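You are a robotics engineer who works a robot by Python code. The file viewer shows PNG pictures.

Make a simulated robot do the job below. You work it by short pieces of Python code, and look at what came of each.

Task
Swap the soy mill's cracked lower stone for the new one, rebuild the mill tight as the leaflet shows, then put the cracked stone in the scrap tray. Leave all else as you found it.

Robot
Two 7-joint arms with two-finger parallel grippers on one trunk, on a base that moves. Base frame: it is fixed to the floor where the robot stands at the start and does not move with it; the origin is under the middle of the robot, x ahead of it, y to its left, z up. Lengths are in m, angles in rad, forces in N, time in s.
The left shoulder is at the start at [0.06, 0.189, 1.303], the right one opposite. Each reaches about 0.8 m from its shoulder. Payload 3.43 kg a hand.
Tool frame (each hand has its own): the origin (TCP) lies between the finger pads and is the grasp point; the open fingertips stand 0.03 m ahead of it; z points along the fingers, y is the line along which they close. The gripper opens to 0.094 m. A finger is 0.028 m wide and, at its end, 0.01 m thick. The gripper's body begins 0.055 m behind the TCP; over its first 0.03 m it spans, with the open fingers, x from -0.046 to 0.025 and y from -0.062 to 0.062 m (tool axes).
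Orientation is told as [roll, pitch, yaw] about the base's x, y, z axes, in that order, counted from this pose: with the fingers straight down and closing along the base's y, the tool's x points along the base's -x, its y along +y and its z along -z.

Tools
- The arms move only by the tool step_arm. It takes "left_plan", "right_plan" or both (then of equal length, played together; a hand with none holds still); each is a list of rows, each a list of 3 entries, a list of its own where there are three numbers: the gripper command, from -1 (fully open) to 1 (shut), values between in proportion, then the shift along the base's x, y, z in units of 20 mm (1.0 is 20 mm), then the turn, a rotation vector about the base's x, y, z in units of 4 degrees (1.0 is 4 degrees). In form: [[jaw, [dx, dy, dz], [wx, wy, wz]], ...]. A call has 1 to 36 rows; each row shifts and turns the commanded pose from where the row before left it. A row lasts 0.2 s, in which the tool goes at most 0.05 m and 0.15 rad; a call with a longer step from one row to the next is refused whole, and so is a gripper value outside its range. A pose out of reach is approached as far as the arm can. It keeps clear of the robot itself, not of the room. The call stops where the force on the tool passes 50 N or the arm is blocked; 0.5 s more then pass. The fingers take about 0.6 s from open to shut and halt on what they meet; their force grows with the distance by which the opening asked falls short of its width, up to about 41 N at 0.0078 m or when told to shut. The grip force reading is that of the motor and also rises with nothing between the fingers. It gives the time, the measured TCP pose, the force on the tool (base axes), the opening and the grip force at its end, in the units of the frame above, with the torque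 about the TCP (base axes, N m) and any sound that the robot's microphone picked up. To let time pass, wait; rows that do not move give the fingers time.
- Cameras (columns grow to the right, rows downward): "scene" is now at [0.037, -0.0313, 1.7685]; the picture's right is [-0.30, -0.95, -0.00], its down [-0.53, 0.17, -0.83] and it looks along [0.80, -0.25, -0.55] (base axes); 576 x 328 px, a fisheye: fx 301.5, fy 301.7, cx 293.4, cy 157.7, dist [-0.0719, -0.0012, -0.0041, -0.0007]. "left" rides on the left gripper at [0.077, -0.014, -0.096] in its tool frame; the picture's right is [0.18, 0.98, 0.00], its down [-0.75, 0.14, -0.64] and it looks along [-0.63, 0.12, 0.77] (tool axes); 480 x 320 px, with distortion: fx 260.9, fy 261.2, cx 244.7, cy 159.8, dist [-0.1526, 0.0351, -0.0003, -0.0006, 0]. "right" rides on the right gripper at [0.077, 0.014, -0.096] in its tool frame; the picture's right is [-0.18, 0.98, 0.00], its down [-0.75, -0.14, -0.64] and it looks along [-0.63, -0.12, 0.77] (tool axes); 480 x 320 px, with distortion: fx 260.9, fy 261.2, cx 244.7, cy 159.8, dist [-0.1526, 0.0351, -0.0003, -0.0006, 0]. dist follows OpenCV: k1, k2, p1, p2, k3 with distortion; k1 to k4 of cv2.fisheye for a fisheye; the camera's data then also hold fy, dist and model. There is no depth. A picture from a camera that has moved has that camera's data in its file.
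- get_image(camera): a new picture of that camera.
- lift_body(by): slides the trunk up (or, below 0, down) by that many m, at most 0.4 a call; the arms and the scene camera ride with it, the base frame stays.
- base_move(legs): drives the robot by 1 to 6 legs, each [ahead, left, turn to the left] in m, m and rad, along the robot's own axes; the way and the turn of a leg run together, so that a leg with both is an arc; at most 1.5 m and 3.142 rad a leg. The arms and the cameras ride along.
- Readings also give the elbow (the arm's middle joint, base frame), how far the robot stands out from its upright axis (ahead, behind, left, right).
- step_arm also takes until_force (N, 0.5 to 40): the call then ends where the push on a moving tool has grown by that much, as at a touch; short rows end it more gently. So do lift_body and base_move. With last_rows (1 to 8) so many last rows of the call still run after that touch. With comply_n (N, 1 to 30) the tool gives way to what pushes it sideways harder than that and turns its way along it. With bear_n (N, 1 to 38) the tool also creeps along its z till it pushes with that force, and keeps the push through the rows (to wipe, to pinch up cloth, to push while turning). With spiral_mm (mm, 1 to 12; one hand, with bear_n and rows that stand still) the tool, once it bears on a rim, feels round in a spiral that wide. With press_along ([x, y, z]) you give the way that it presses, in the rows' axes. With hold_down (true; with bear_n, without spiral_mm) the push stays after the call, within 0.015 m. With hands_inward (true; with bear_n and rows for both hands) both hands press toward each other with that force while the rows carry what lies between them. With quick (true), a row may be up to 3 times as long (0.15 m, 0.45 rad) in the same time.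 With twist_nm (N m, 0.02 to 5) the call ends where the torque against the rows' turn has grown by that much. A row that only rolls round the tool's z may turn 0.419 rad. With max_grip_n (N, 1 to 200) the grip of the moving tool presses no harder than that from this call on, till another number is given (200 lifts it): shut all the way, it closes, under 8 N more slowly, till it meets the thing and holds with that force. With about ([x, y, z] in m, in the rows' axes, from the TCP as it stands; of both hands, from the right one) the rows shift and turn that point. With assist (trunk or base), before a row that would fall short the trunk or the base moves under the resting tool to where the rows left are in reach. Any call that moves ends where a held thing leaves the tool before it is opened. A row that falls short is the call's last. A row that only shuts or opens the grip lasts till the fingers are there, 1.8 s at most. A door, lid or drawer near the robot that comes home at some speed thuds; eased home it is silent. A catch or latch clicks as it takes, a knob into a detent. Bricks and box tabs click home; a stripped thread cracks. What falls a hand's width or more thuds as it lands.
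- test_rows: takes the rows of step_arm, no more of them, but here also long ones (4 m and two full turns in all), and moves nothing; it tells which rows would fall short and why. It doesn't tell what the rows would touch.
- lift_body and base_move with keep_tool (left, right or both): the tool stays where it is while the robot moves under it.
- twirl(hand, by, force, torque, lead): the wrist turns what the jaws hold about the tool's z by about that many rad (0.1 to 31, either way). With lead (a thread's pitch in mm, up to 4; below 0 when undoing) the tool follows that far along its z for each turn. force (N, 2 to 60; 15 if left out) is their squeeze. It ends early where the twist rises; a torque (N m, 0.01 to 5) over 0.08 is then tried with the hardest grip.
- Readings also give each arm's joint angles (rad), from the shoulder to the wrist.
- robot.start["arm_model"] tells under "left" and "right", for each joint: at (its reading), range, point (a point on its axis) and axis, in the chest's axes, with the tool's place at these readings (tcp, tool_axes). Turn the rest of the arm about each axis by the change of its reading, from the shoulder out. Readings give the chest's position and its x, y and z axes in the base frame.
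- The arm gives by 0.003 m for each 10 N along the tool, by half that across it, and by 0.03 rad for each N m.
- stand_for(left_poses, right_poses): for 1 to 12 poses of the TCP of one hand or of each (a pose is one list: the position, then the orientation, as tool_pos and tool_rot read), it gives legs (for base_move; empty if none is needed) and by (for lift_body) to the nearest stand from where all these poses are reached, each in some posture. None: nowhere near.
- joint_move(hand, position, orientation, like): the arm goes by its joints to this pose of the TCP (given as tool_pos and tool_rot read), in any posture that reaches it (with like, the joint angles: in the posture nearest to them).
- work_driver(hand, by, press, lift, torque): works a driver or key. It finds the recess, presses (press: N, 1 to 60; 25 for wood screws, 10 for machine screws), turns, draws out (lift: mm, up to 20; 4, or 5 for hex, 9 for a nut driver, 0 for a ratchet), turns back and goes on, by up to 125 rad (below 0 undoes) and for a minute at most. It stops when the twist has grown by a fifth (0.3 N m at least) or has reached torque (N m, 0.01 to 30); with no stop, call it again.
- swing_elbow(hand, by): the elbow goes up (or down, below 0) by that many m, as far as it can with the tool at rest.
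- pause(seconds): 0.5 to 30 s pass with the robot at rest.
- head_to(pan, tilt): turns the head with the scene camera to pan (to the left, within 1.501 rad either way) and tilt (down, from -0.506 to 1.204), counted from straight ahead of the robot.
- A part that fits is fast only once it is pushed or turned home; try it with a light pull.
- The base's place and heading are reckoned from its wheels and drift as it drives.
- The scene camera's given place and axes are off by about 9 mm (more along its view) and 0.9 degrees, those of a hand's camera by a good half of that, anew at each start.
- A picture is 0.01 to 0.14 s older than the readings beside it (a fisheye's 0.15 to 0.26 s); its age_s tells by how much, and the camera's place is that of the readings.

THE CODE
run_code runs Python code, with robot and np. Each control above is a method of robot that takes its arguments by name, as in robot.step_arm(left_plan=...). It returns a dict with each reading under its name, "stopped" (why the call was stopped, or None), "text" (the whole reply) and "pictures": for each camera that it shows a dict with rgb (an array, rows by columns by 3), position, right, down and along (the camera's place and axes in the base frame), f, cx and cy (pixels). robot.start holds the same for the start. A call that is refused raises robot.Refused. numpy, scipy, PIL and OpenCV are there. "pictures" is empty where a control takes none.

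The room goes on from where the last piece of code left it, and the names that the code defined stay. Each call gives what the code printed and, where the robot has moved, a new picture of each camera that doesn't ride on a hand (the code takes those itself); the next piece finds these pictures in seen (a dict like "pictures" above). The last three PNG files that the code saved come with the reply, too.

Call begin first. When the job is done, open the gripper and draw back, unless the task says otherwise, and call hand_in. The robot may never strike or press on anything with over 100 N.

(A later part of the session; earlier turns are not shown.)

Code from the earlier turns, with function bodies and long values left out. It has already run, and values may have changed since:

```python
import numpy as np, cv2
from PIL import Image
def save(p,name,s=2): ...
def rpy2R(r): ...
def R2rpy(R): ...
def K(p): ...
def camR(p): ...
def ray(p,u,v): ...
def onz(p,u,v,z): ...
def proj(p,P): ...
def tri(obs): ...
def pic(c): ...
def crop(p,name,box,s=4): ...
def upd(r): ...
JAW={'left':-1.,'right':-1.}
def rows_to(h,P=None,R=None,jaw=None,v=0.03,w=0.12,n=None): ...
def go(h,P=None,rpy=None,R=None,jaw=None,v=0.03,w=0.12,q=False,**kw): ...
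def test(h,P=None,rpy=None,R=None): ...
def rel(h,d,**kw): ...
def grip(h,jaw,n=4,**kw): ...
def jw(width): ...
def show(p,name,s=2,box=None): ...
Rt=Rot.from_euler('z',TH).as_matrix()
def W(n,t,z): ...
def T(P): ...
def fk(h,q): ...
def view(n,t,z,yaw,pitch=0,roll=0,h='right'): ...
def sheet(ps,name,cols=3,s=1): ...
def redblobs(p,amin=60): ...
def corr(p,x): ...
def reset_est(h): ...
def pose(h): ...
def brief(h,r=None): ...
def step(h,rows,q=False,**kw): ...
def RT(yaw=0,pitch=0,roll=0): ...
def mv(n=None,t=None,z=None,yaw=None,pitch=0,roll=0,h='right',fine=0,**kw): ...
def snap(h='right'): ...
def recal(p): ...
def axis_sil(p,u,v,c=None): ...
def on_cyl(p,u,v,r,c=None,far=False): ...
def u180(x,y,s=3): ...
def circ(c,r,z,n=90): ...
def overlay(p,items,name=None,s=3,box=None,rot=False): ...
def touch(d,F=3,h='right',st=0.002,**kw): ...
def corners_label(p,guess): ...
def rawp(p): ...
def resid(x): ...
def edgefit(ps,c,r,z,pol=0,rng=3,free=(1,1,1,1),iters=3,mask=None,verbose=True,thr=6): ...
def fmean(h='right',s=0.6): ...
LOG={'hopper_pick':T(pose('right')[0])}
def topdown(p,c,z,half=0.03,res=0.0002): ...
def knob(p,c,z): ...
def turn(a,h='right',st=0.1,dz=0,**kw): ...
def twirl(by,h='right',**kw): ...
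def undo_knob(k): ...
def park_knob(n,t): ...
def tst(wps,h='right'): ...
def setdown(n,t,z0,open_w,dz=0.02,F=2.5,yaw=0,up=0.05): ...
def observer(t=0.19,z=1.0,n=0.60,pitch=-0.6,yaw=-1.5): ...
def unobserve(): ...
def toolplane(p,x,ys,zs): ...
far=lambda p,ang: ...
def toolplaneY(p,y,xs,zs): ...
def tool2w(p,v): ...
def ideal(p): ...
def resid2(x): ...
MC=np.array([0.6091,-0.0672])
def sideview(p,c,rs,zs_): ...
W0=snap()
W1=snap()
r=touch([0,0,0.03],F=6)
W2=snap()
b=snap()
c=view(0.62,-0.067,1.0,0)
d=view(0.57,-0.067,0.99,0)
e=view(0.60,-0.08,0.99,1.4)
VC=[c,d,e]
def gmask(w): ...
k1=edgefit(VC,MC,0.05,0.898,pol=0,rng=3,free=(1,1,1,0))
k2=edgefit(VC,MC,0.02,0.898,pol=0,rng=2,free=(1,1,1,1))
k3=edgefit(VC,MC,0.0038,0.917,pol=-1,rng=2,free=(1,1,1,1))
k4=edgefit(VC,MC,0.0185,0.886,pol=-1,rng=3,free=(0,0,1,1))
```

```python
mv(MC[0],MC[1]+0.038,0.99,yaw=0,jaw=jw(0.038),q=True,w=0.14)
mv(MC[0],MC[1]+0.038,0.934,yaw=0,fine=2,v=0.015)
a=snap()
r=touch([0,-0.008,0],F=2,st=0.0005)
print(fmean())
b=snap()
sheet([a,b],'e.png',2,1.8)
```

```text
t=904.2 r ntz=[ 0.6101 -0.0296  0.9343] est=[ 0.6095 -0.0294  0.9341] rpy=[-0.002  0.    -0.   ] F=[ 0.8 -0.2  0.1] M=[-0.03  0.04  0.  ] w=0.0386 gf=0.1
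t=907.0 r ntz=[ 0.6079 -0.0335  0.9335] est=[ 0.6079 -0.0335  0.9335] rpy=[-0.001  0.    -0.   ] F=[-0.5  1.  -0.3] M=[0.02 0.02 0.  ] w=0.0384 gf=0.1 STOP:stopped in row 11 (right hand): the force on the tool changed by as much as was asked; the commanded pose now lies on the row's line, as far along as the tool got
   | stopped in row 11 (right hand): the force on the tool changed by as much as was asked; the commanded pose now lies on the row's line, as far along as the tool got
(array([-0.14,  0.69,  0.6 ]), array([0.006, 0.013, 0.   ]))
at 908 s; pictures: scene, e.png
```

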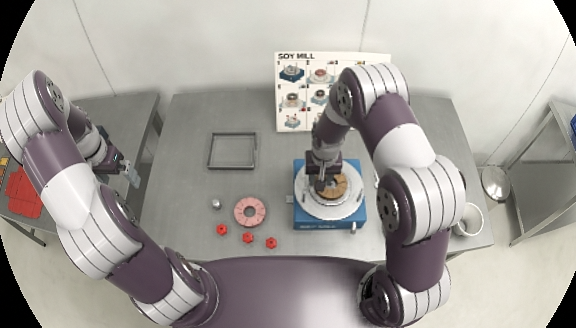

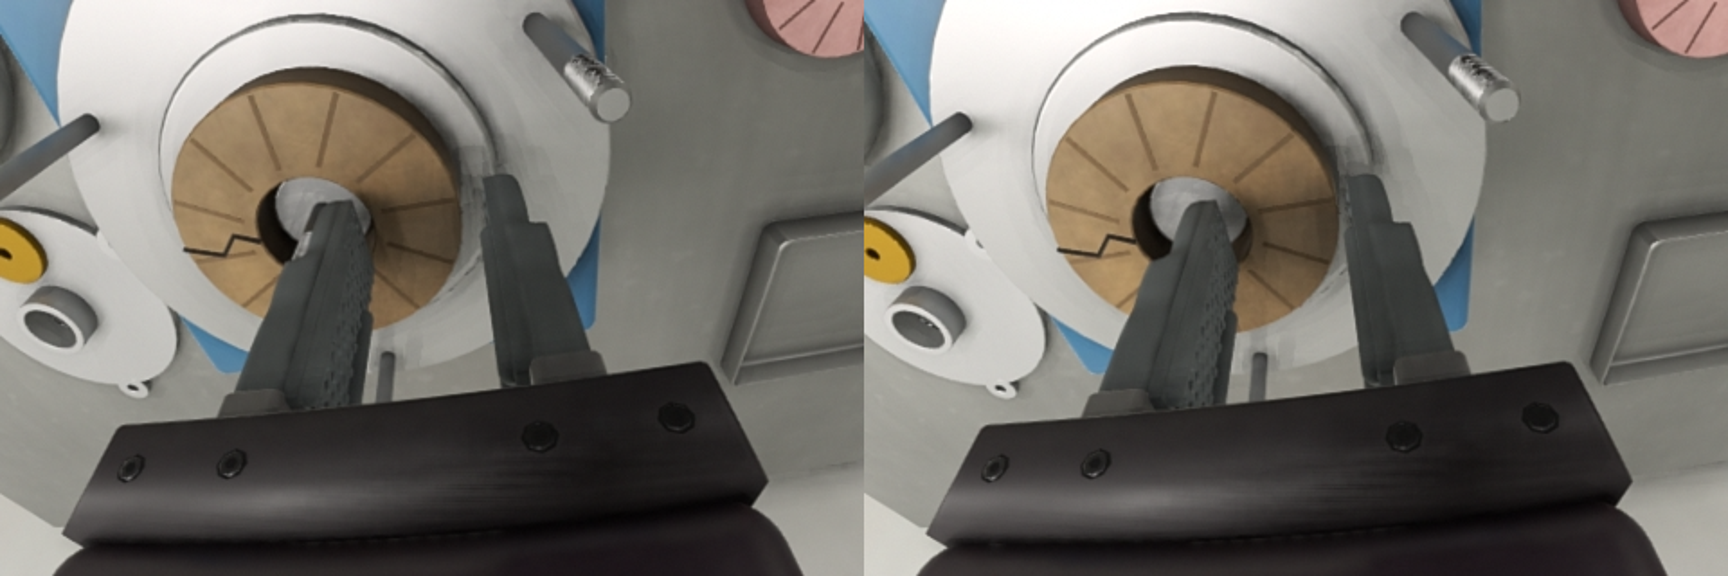

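```python
GM=gmask(0.038)
for p in (a,b):
    x=edgefit([p],MC,0.05,0.898,pol=0,rng=2,free=(1,1,0,0),mask=lambda p,an:np.cos(an)>-0.5)
    y=edgefit([p],MC,0.02,0.898,pol=0,rng=2,free=(1,1,0,0))
    print(T(p['tp']).round(4))
overlay(b,[circ(x[:2],x[2],x[3]),circ(y[:2],y[2],y[3])]+[np.array([tool2w(b,(sx*0.0135,sy*(0.0192+d),0.03)) for sx in(-1,1) for sy in(-1,1) for d in(0,0.01)])],'e.png',s=6,box=(90,20,310,200))
```

```text
fit c,r,z [ 0.6072 -0.0672  0.05    0.898 ] n 37 med 0.52
fit c,r,z [ 0.6078 -0.0658  0.02    0.898 ] n 58 med 0.3
[ 0.6095 -0.0294  0.9341]
fit c,r,z [ 0.6064 -0.0678  0.05    0.898 ] n 39 med 0.43
fit c,r,z [ 0.6074 -0.0665  0.02    0.898 ] n 70 med 0.29
[ 0.6079 -0.0335  0.9335]
at 908 s; pictures: e.png
```

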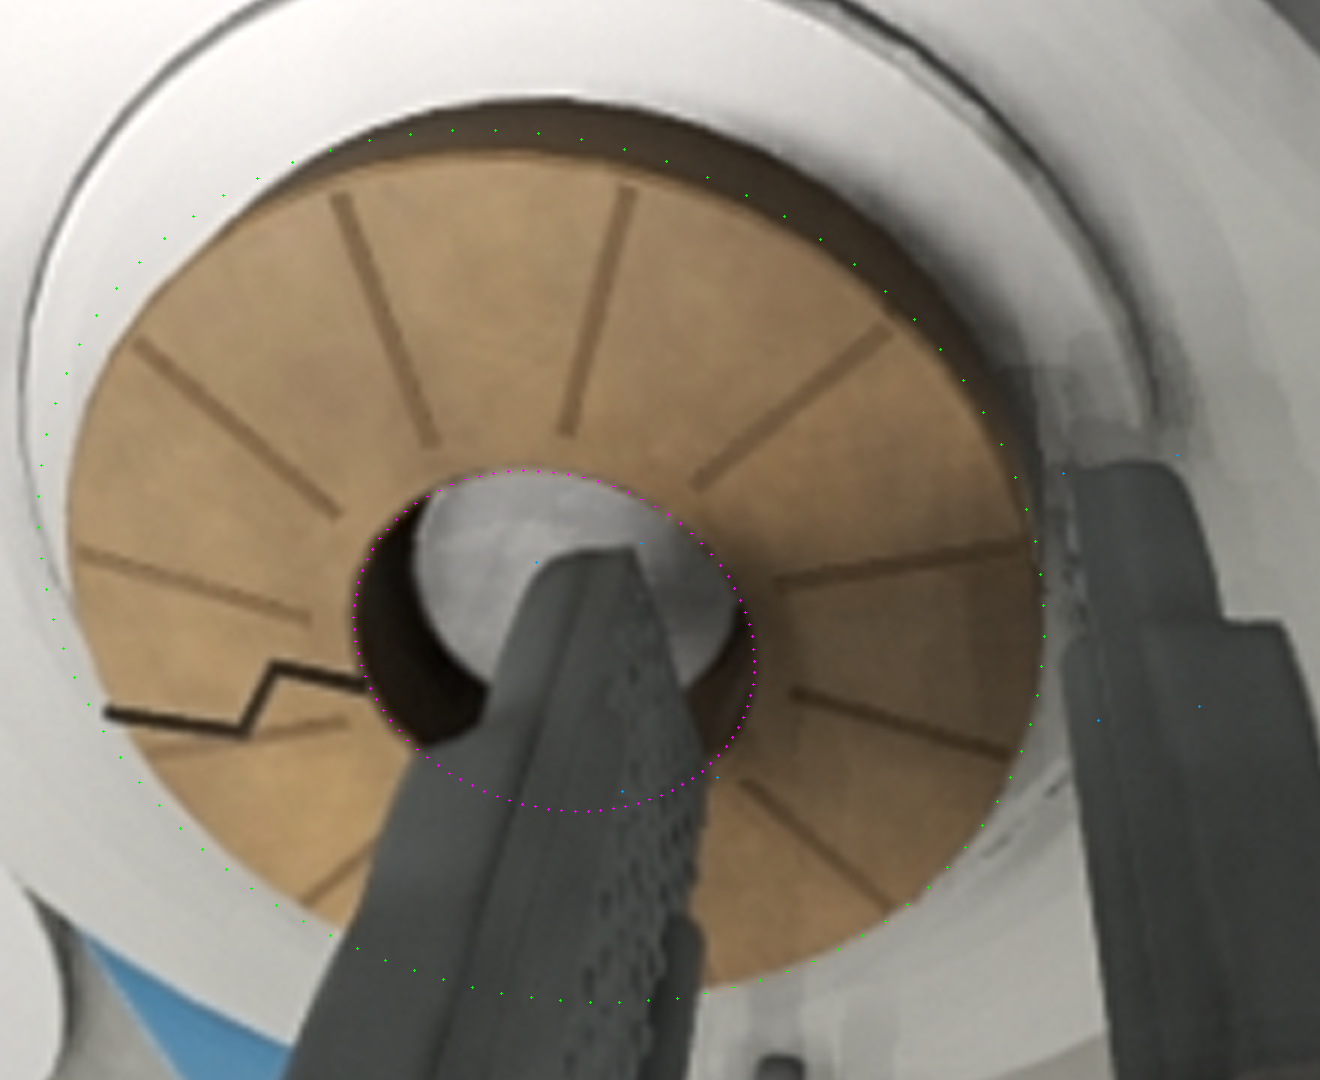

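```python
step('right',[[JAW['right'],(Rt@np.array([0.0005,0.0001,0])/0.02).tolist(),[0,0,0]]],q=True)
r=touch([0,0,-0.015],F=3,st=0.001); print(fmean())
b=snap(); crop(b,'e.png',(90,20,330,200),5)
```

```text
t=910.5 r ntz=[ 0.6104 -0.0345  0.9289] est=[ 0.6104 -0.0345  0.9289] rpy=[-0.002  0.    -0.   ] F=[ 0.7  0.5 -0.3] M=[ 0.03 -0.05  0.01] w=0.0388 gf=0.0 STOP:stopped in row 9 (right hand): the force on the tool changed by as much as was asked; the commanded pose now lies on the row's line, as far along as the tool got
   | stopped in row 9 (right hand): the force on the tool changed by as much as was asked; the commanded pose now lies on the row's line, as far along as the tool got
(array([-0.17,  0.79, -0.4 ]), array([0.025, 0.019, 0.01 ]))
at 911 s; pictures: scene, e.png
```

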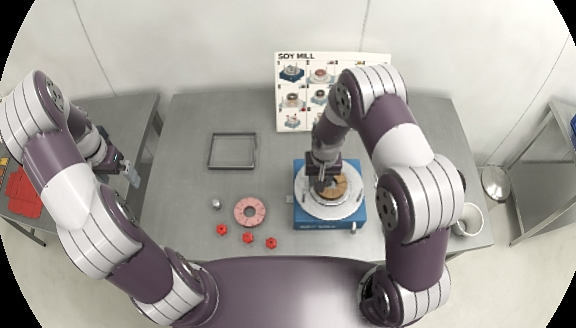

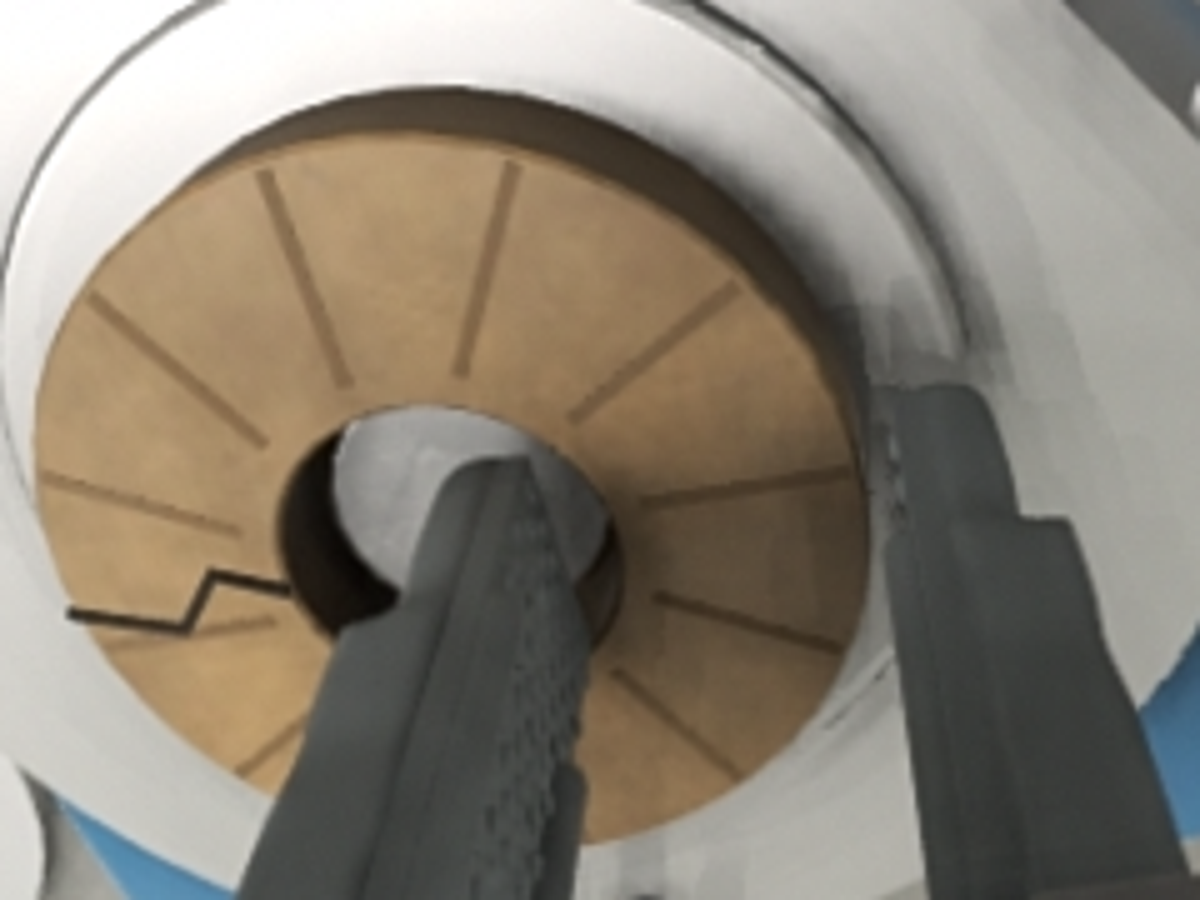

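```python
def nudge(dn=0,dt=0,dz=0,h='right',jaw=None,q=True,**kw):
    return step(h,[[JAW[h] if jaw is None else jaw,(Rt@np.array([dn,dt,dz])/0.02).tolist(),[0,0,0]]],q=q,**kw)
nudge(dz=0.002); nudge(dn=-0.0016,q=False)
r=touch([0,0,-0.012],F=3,st=0.001); print(fmean())
b=snap(); crop(b,'e.png',(90,20,330,200),5)
```

```text
t=912.1 r ntz=[ 0.6073 -0.0328  0.9305] est=[ 0.6081 -0.0335  0.9306] rpy=[-0.002  0.    -0.   ] F=[ 0.5 -1.2  0. ] M=[ 0.02  0.01 -0.02] w=0.0387 gf=0.0
t=913.6 r ntz=[ 0.6078 -0.0336  0.9291] est=[ 0.6078 -0.0336  0.9291] rpy=[-0.002  0.    -0.   ] F=[-0.4 -1.   0.4] M=[0.   0.   0.02] w=0.0387 gf=0.1 STOP:stopped in row 5 (right hand): the force on the tool changed by as much as was asked; the commanded pose now lies on the row's line, as far along as the tool got
   | stopped in row 5 (right hand): the force on the tool changed by as much as was asked; the commanded pose now lies on the row's line, as far along as the tool got
(array([ 0.48, -0.15,  0.5 ]), array([-0.012, -0.057, -0.01 ]))
at 914 s; pictures: scene, e.png
```

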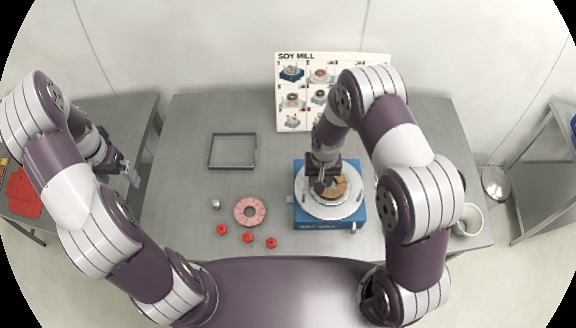

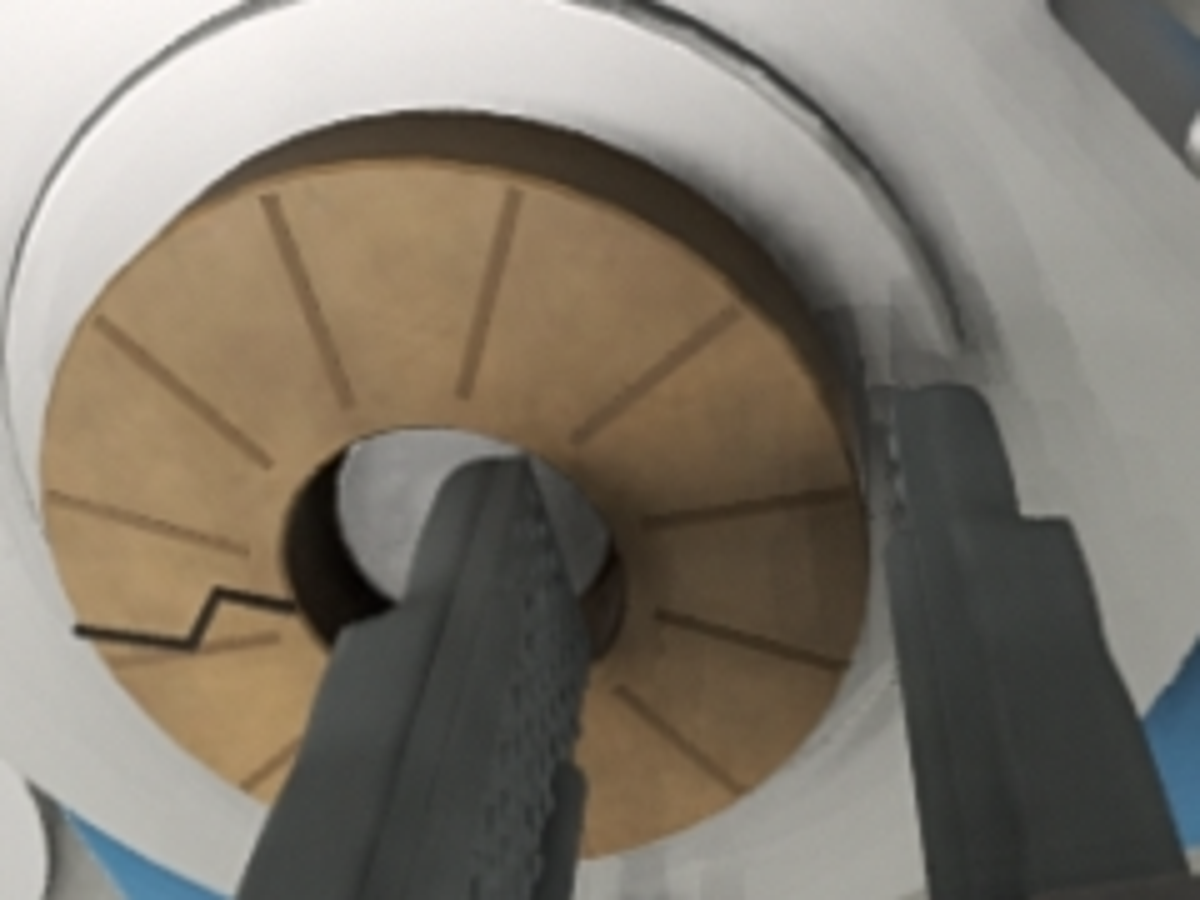

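```python
nudge(dt=0.001,dz=0.003)
mv(z=0.96,q=True,v=0.015)
mv(MC[0],MC[1]-0.066,0.96,q=True,jaw=jw(0.004),v=0.02)
mv(MC[0],MC[1]-0.066,0.935,yaw=0,fine=1,q=True)
r=touch([0,0,-0.019],F=3,st=0.002,q=True); assert not r['stopped']
a=snap()
r=touch([0,0.009,0],F=6,st=0.0005); print(fmean())
b=snap()
nudge(dt=-0.004)
mv(z=0.96,q=True,v=0.015)
mv(MC[0],MC[1]+0.0345,0.96,q=True,jaw=jw(0.038),v=0.02)
mv(MC[0],MC[1]+0.0355,0.932,yaw=0,fine=2,v=0.01)
c=snap(); sheet([a,b],'e2.png',2,1.6); crop(c,'e.png',(90,20,330,200),5)
```

```text
t=925.3 r ntz=[ 0.6103 -0.1284  0.9165] est=[ 0.6103 -0.1284  0.9165] rpy=[-0.005 -0.003  0.002] F=[-0.1 -3.1 -0.7] M=[-0.08 -0.02  0.02] w=0.0037 gf=0.1 STOP:stopped in row 15 (right hand): the force on the tool changed by as much as was asked; the commanded pose now lies on the row's line, as far along as the tool got
   | stopped in row 15 (right hand): the force on the tool changed by as much as was asked; the commanded pose now lies on the row's line, as far along as the tool got
(array([ 1.01, -3.46, -0.6 ]), array([-0.063, -0.001, -0.03 ]))
t=930.9 r ntz=[ 0.6096 -0.0316  0.9328] est=[ 0.6093 -0.0317  0.9323] rpy=[ 0.002  0.006 -0.004] F=[ 0.4 -0.9 -0.6] M=[-0.02 -0.02  0.02] w=0.0381 gf=0.1
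at 931 s; pictures: scene, e2.png, e.png
```

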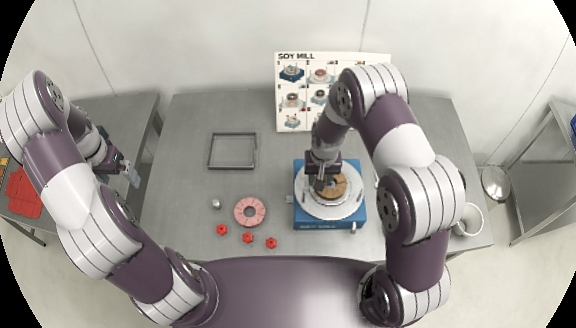

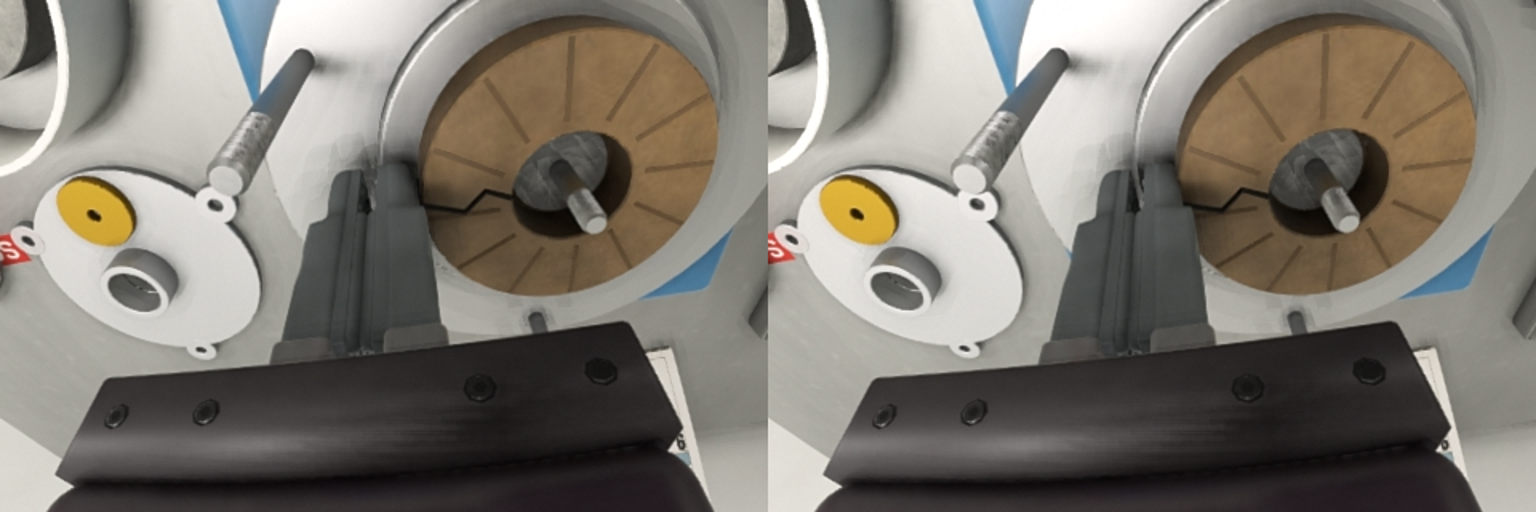

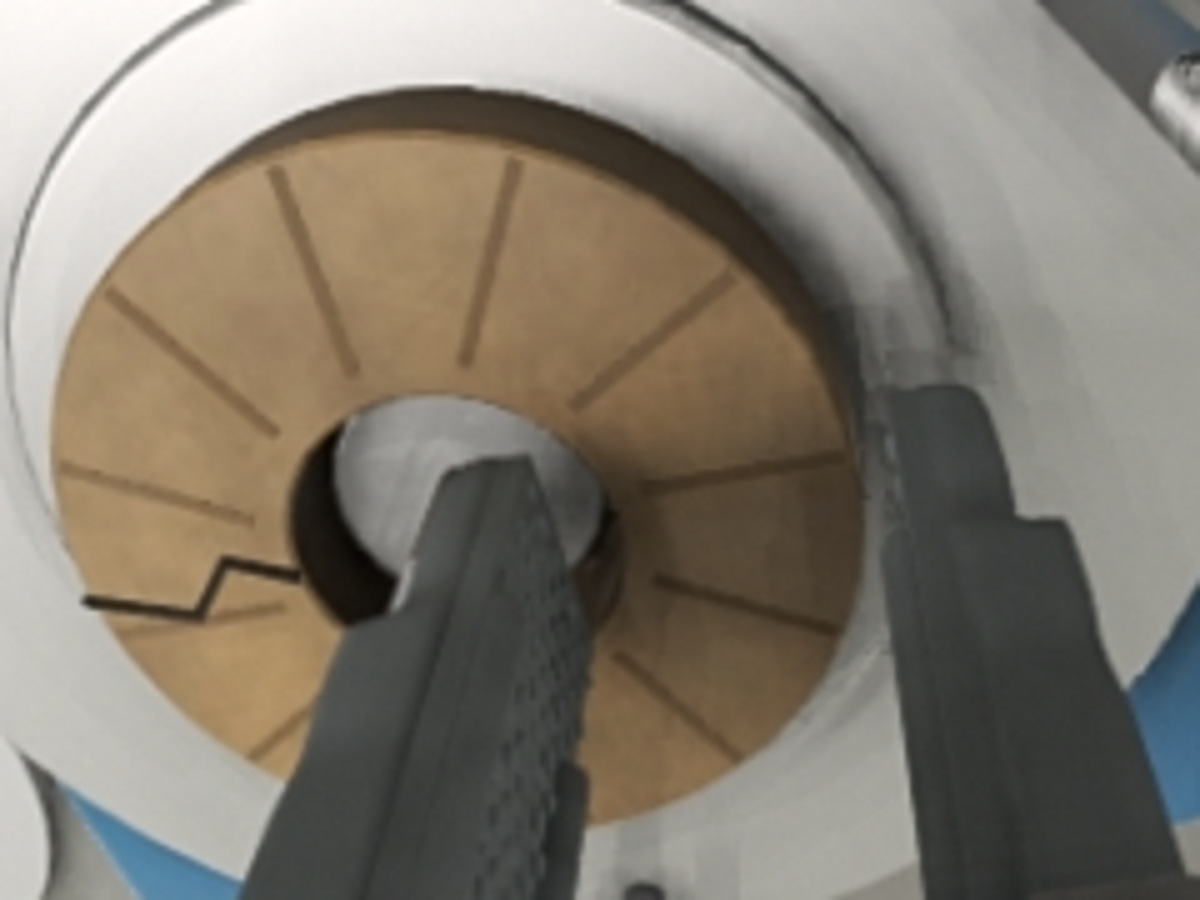

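```python
nudge(dn=-0.0005,dt=-0.0015,q=False)
r=touch([0,0,-0.013],F=3,st=0.001); print(fmean())
b=snap(); crop(b,'e.png',(90,20,330,200),5)
```

```text
t=931.3 r ntz=[ 0.6094 -0.0336  0.9326] est=[ 0.609  -0.0333  0.9324] rpy=[ 0.002  0.006 -0.004] F=[ 0.1  0.  -0.2] M=[0.03 0.   0.02] w=0.0381 gf=0.1
t=934.1 r ntz=[ 0.6099 -0.0338  0.9183] est=[ 0.6093 -0.0335  0.919 ] rpy=[ 0.002  0.006 -0.004] F=[-1.   1.  -0.1] M=[ 0.    0.02 -0.02] w=0.0381 gf=0.1
(array([-0.48,  0.47,  0.4 ]), array([0.057, 0.02 , 0.   ]))
at 935 s; pictures: scene, e.png
```

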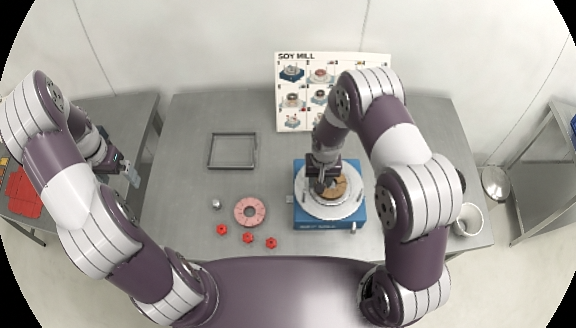

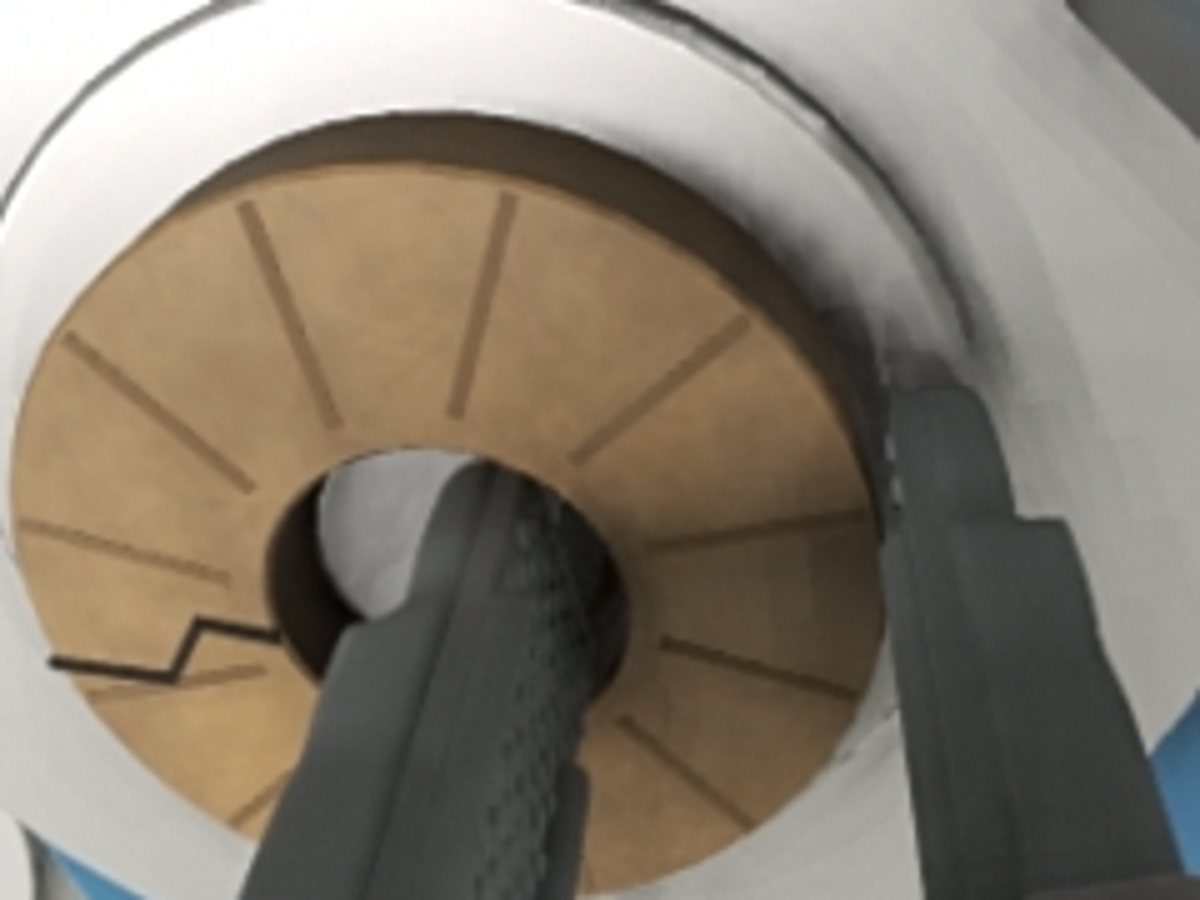

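```python
grip('right',1,n=4,max_grip_n=200); print(fmean())
LOG['old_pick']=T(pose('right')[0])
OG0=snap()
nudge(dt=-0.0003)
r=touch([0,0,0.015],F=10); print(fmean())
OG1=snap()
if not r['stopped']:
    r=touch([0,0,0.035],F=6); print(fmean())
OG2=snap()
sheet([OG0,OG1,OG2],'e.png',2,1.7)
```

```text
t=935.9 r ntz=[ 0.6098 -0.0341  0.9182] est=[ 0.6095 -0.0337  0.9187] rpy=[ 0.002  0.006 -0.004] F=[1.2 0.1 2.5] M=[0.1  0.09 0.01] w=0.0349 gf=41.1
(array([ 0.03, -1.58,  2.5 ]), array([-0.079,  0.195, -0.02 ]))
t=939.0 r ntz=[ 0.6088 -0.0355  0.9358] est=[ 0.6093 -0.0345  0.9343] rpy=[ 0.004  0.006 -0.004] F=[-0.1 -0.7 -3.4] M=[0.06 0.01 0.02] w=0.0349 gf=41.0
(array([-0.95, -0.02, -3.1 ]), array([ 0.067, -0.008, -0.02 ]))
t=943.7 r ntz=[ 0.6089 -0.0353  0.9694] est=[ 0.6092 -0.0348  0.9694] rpy=[ 0.004  0.006 -0.004] F=[-0.7  0.3 -2.5] M=[ 0.09  0.03 -0.01] w=0.0349 gf=40.7
(array([-0.63, -0.01, -3.4 ]), array([ 0.089, -0.011, -0.02 ]))
at 944 s; pictures: scene, e.png
```

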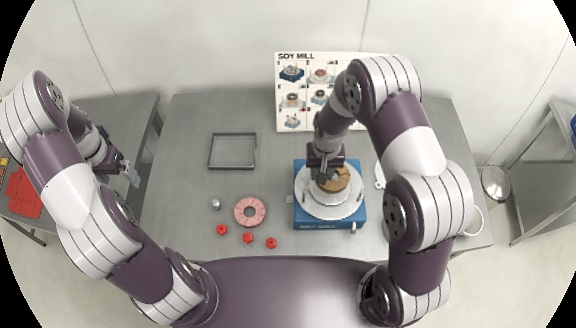

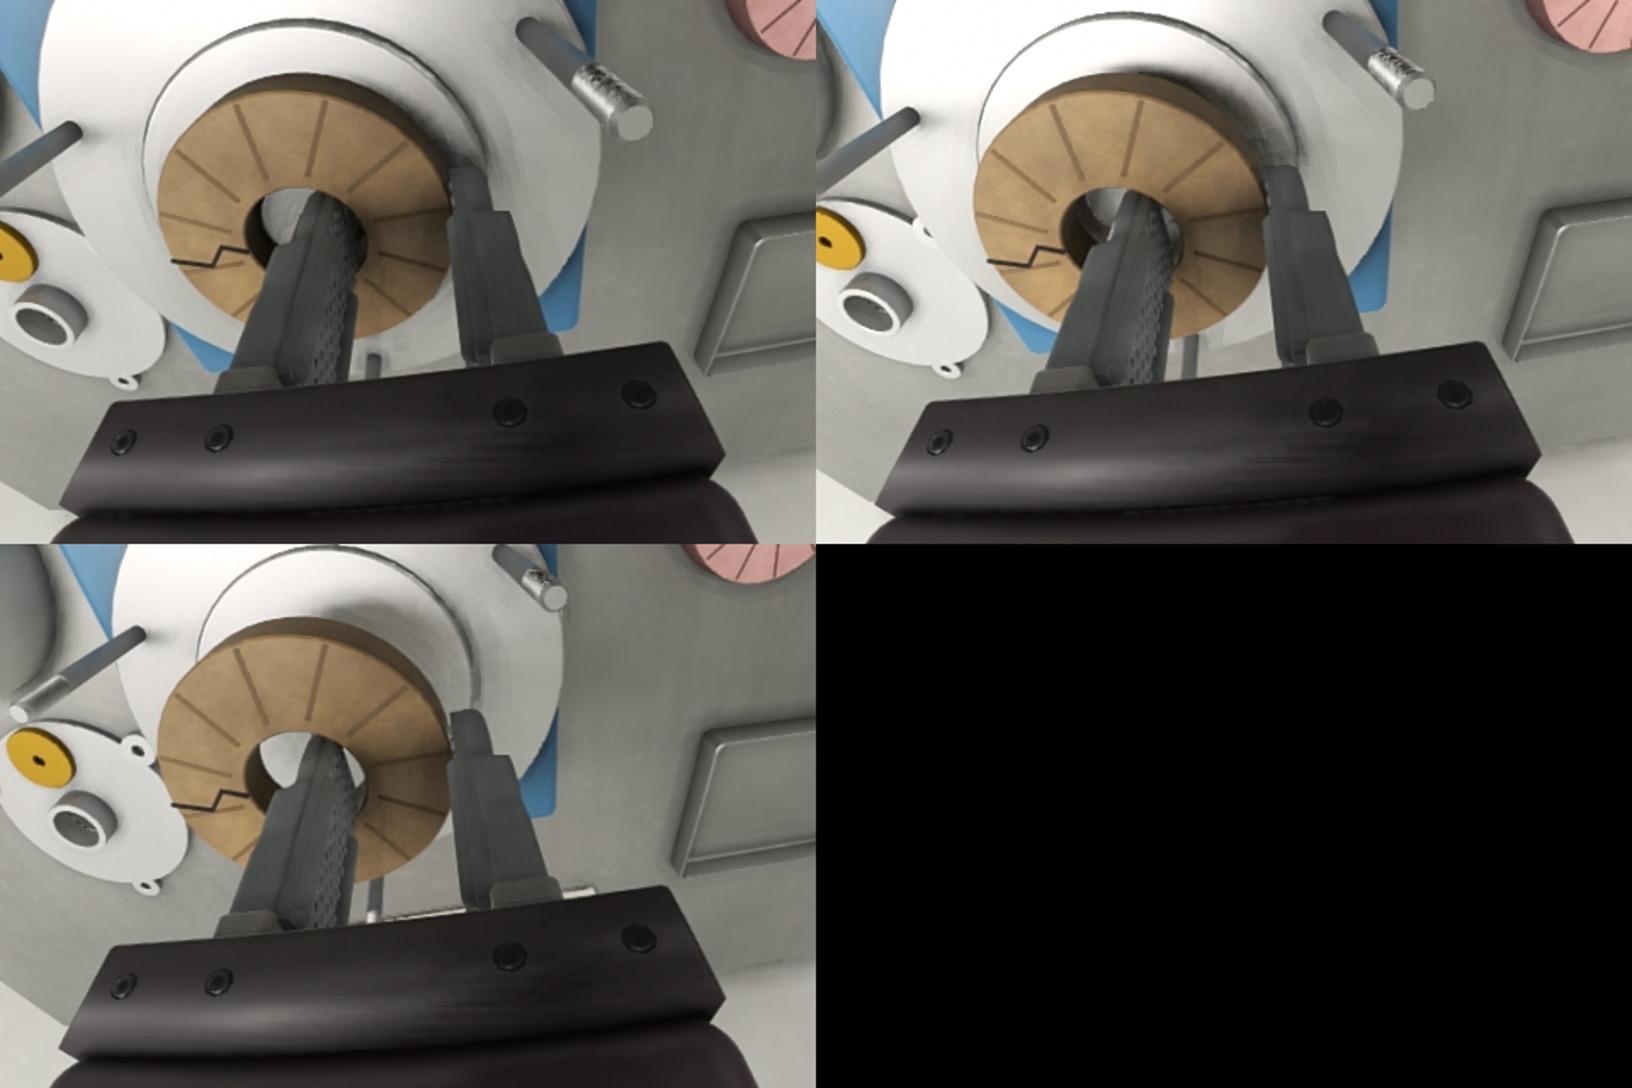

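```python
mv(z=1.02,q=True,v=0.02)
mv(0.657,0.15,1.02,q=True,v=0.015)
mv(0.657,0.15,0.88,q=True,v=0.015)
a=snap()
LOG['old_place']=setdown(0.657,0.15,0.835,0.040,dz=0.025,F=3,up=0.06)
b=snap()
mv(z=1.02,q=True)
VB=[view(0.61,-0.067,1.0,0),view(0.56,-0.067,0.99,0)]
sheet([a,b]+VB,'e.png',2,1.7)
```

```text
t=955.5 r ntz=[0.6575 0.1498 0.8207] est=[0.6575 0.1498 0.8207] rpy=[-0.001  0.     0.003] F=[-0.7  0.4 -2.2] M=[0.09 0.03 0.04] w=0.0349 gf=41.3 STOP:stopped in row 12 (right hand): the force on the tool changed by as much as was asked; the commanded pose now lies on the row's line, as far along as the tool got
   | stopped in row 12 (right hand): the force on the tool changed by as much as was asked; the commanded pose now lies on the row's line, as far along as the tool got
at 963 s; pictures: scene, e.png
```

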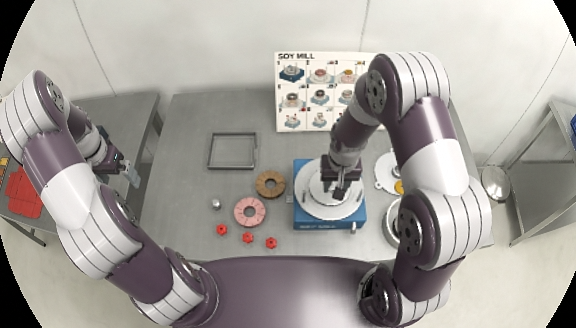

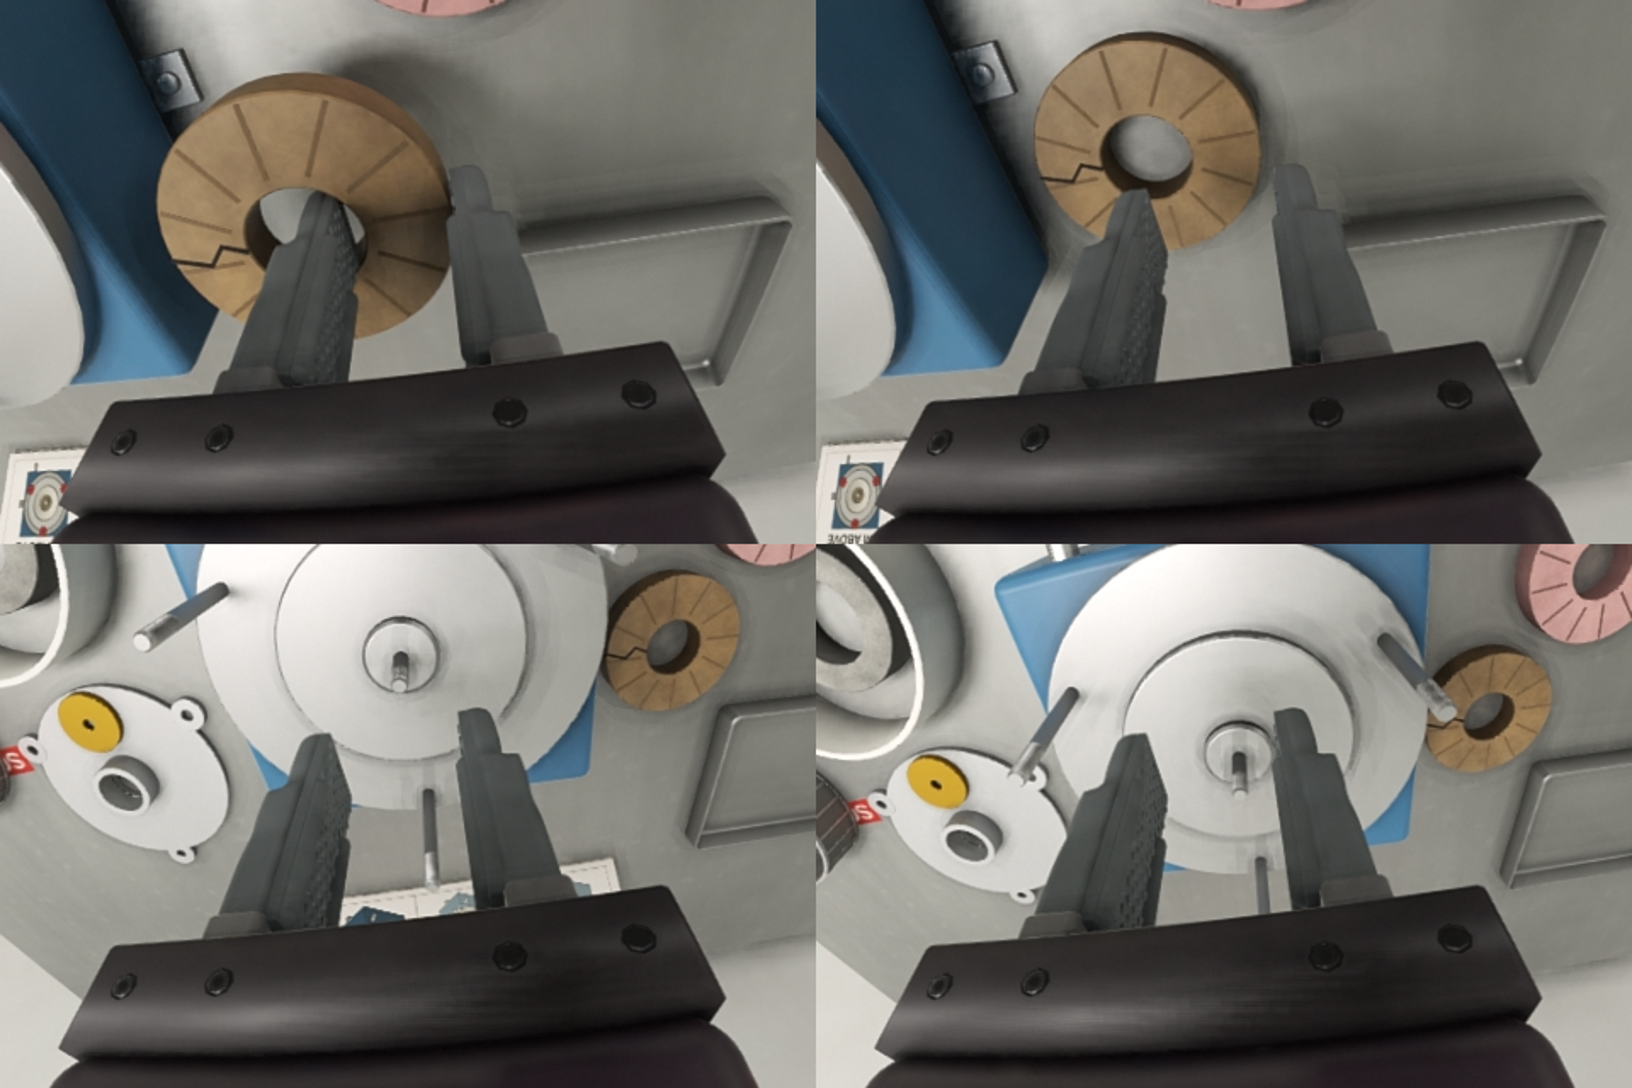

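```python
mv(z=1.02,q=True)
mv(0.5578,0.2148,1.0,yaw=0,jaw=jw(0.042),q=True)
mv(0.5578,0.2148,0.845,yaw=0,fine=2)
a=snap()
r=touch([0,0,-0.0235],F=3,st=0.0015); assert not r['stopped']
b=snap()
grip('right',1,n=4); print(fmean())
LOG['new_pick']=T(pose('right')[0])
r=touch([0,0,0.02],F=10); print(fmean())
NG=snap()
sheet([a,b,NG,OG2],'e.png',2,1.7)
```

```text
t=969.5 r ntz=[0.5597 0.2143 0.8442] est=[0.5585 0.2146 0.8447] rpy=[ 0.001 -0.003 -0.001] F=[-0.7 -0.1  0.3] M=[0.03 0.03 0.02] w=0.0419 gf=0.0
t=972.9 r ntz=[0.5578 0.2135 0.8197] est=[0.5582 0.2143 0.8207] rpy=[ 0.001 -0.001 -0.001] F=[ 0.1  0.3 -0.2] M=[ 0.03 -0.03  0.01] w=0.0419 gf=0.1
t=974.1 r ntz=[0.5586 0.2152 0.8203] est=[0.5584 0.2146 0.8206] rpy=[-0.001 -0.001 -0.001] F=[-1.   0.8 -0.2] M=[-0.02  0.    0.02] w=0.0002 gf=30.7
(array([-0.23, -1.14,  0.  ]), array([-0.009, -0.003, -0.01 ]))
t=977.0 r ntz=[0.5579 0.2151 0.8411] est=[0.5582 0.2148 0.8407] rpy=[ 0.001 -0.001 -0.001] F=[ 0.8 -0.1  0.3] M=[-0.    0.03 -0.01] w=0.0002 gf=31.6
(array([0.5 , 0.39, 0.3 ]), array([-0.022,  0.003, -0.01 ]))
at 978 s; pictures: scene, e.png
```

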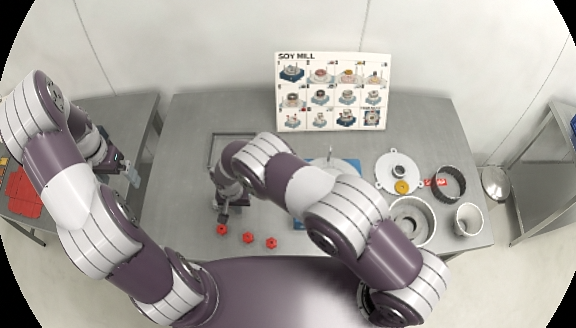

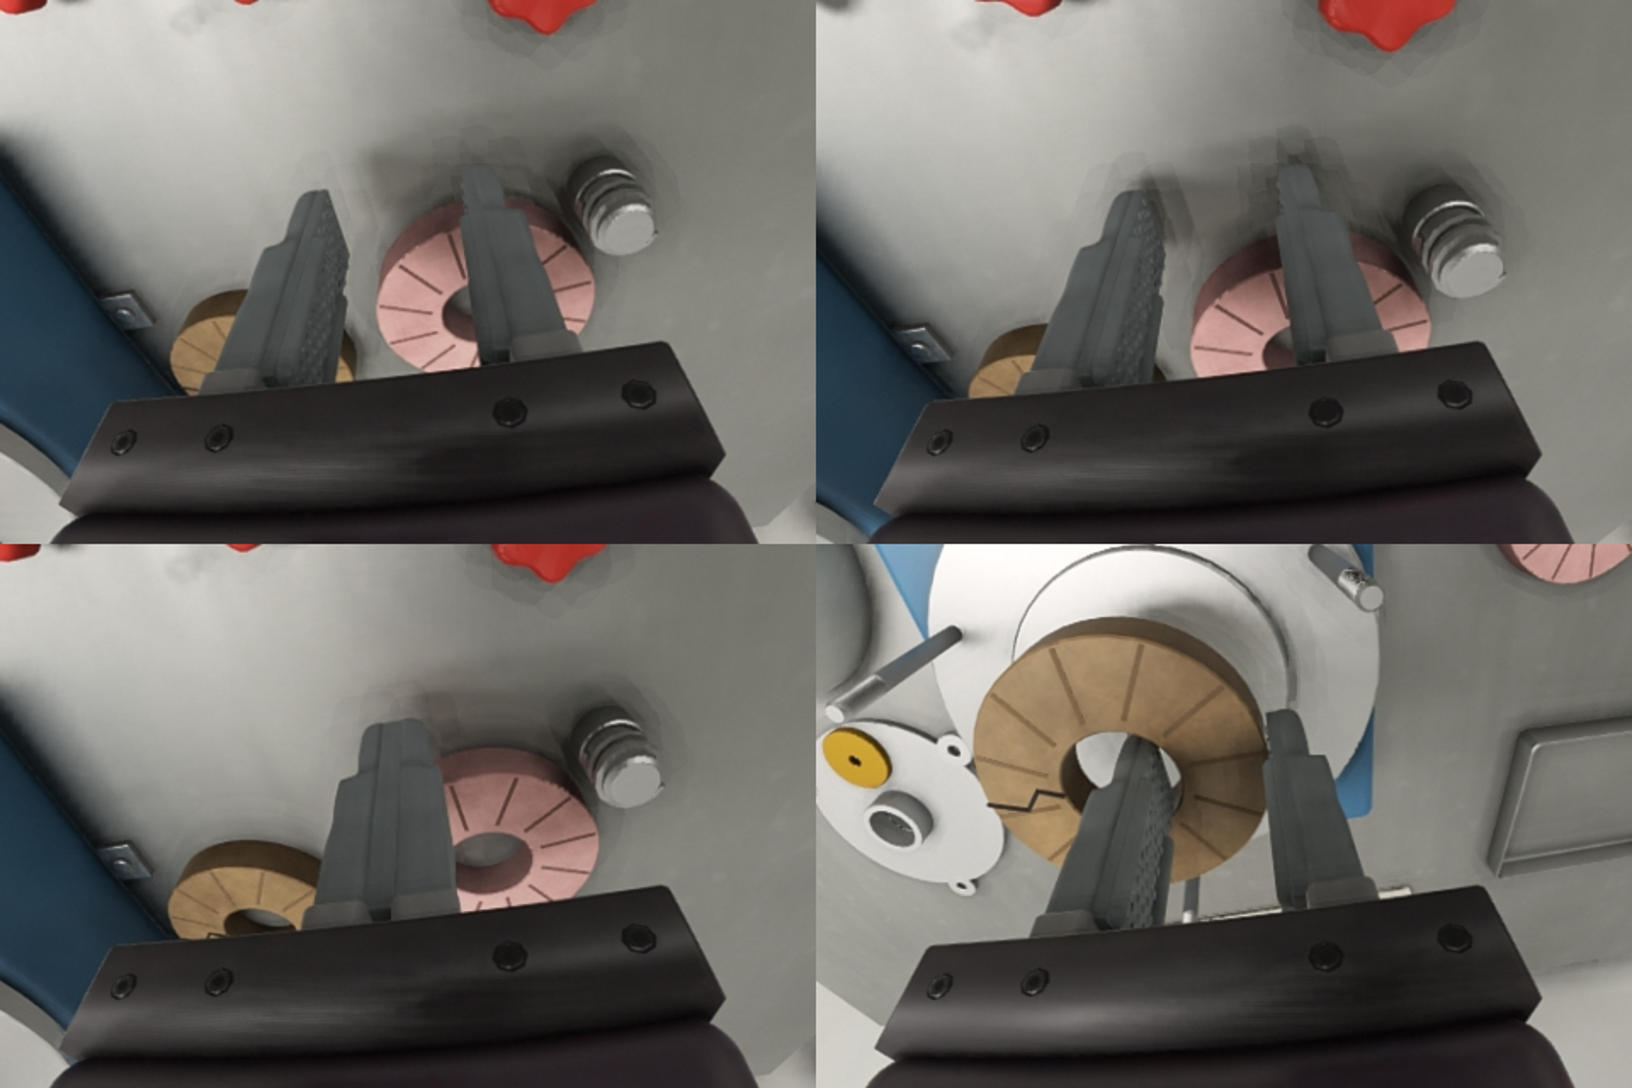

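```python
mv(z=0.95,q=True,jaw=jw(0.06))
V1=view(0.60,0.22,0.95,0)
V2=view(0.56,0.22,1.0,0)
mv(z=1.05,q=True)
mv(0.50,-0.25,1.08,q=True)
S3=pic('scene'); save(S3,'s3.png',3)
sheet([V1,V2],'e.png',2,1.7)
```

```text
at 986 s; pictures: scene, s3.png, e.png
```

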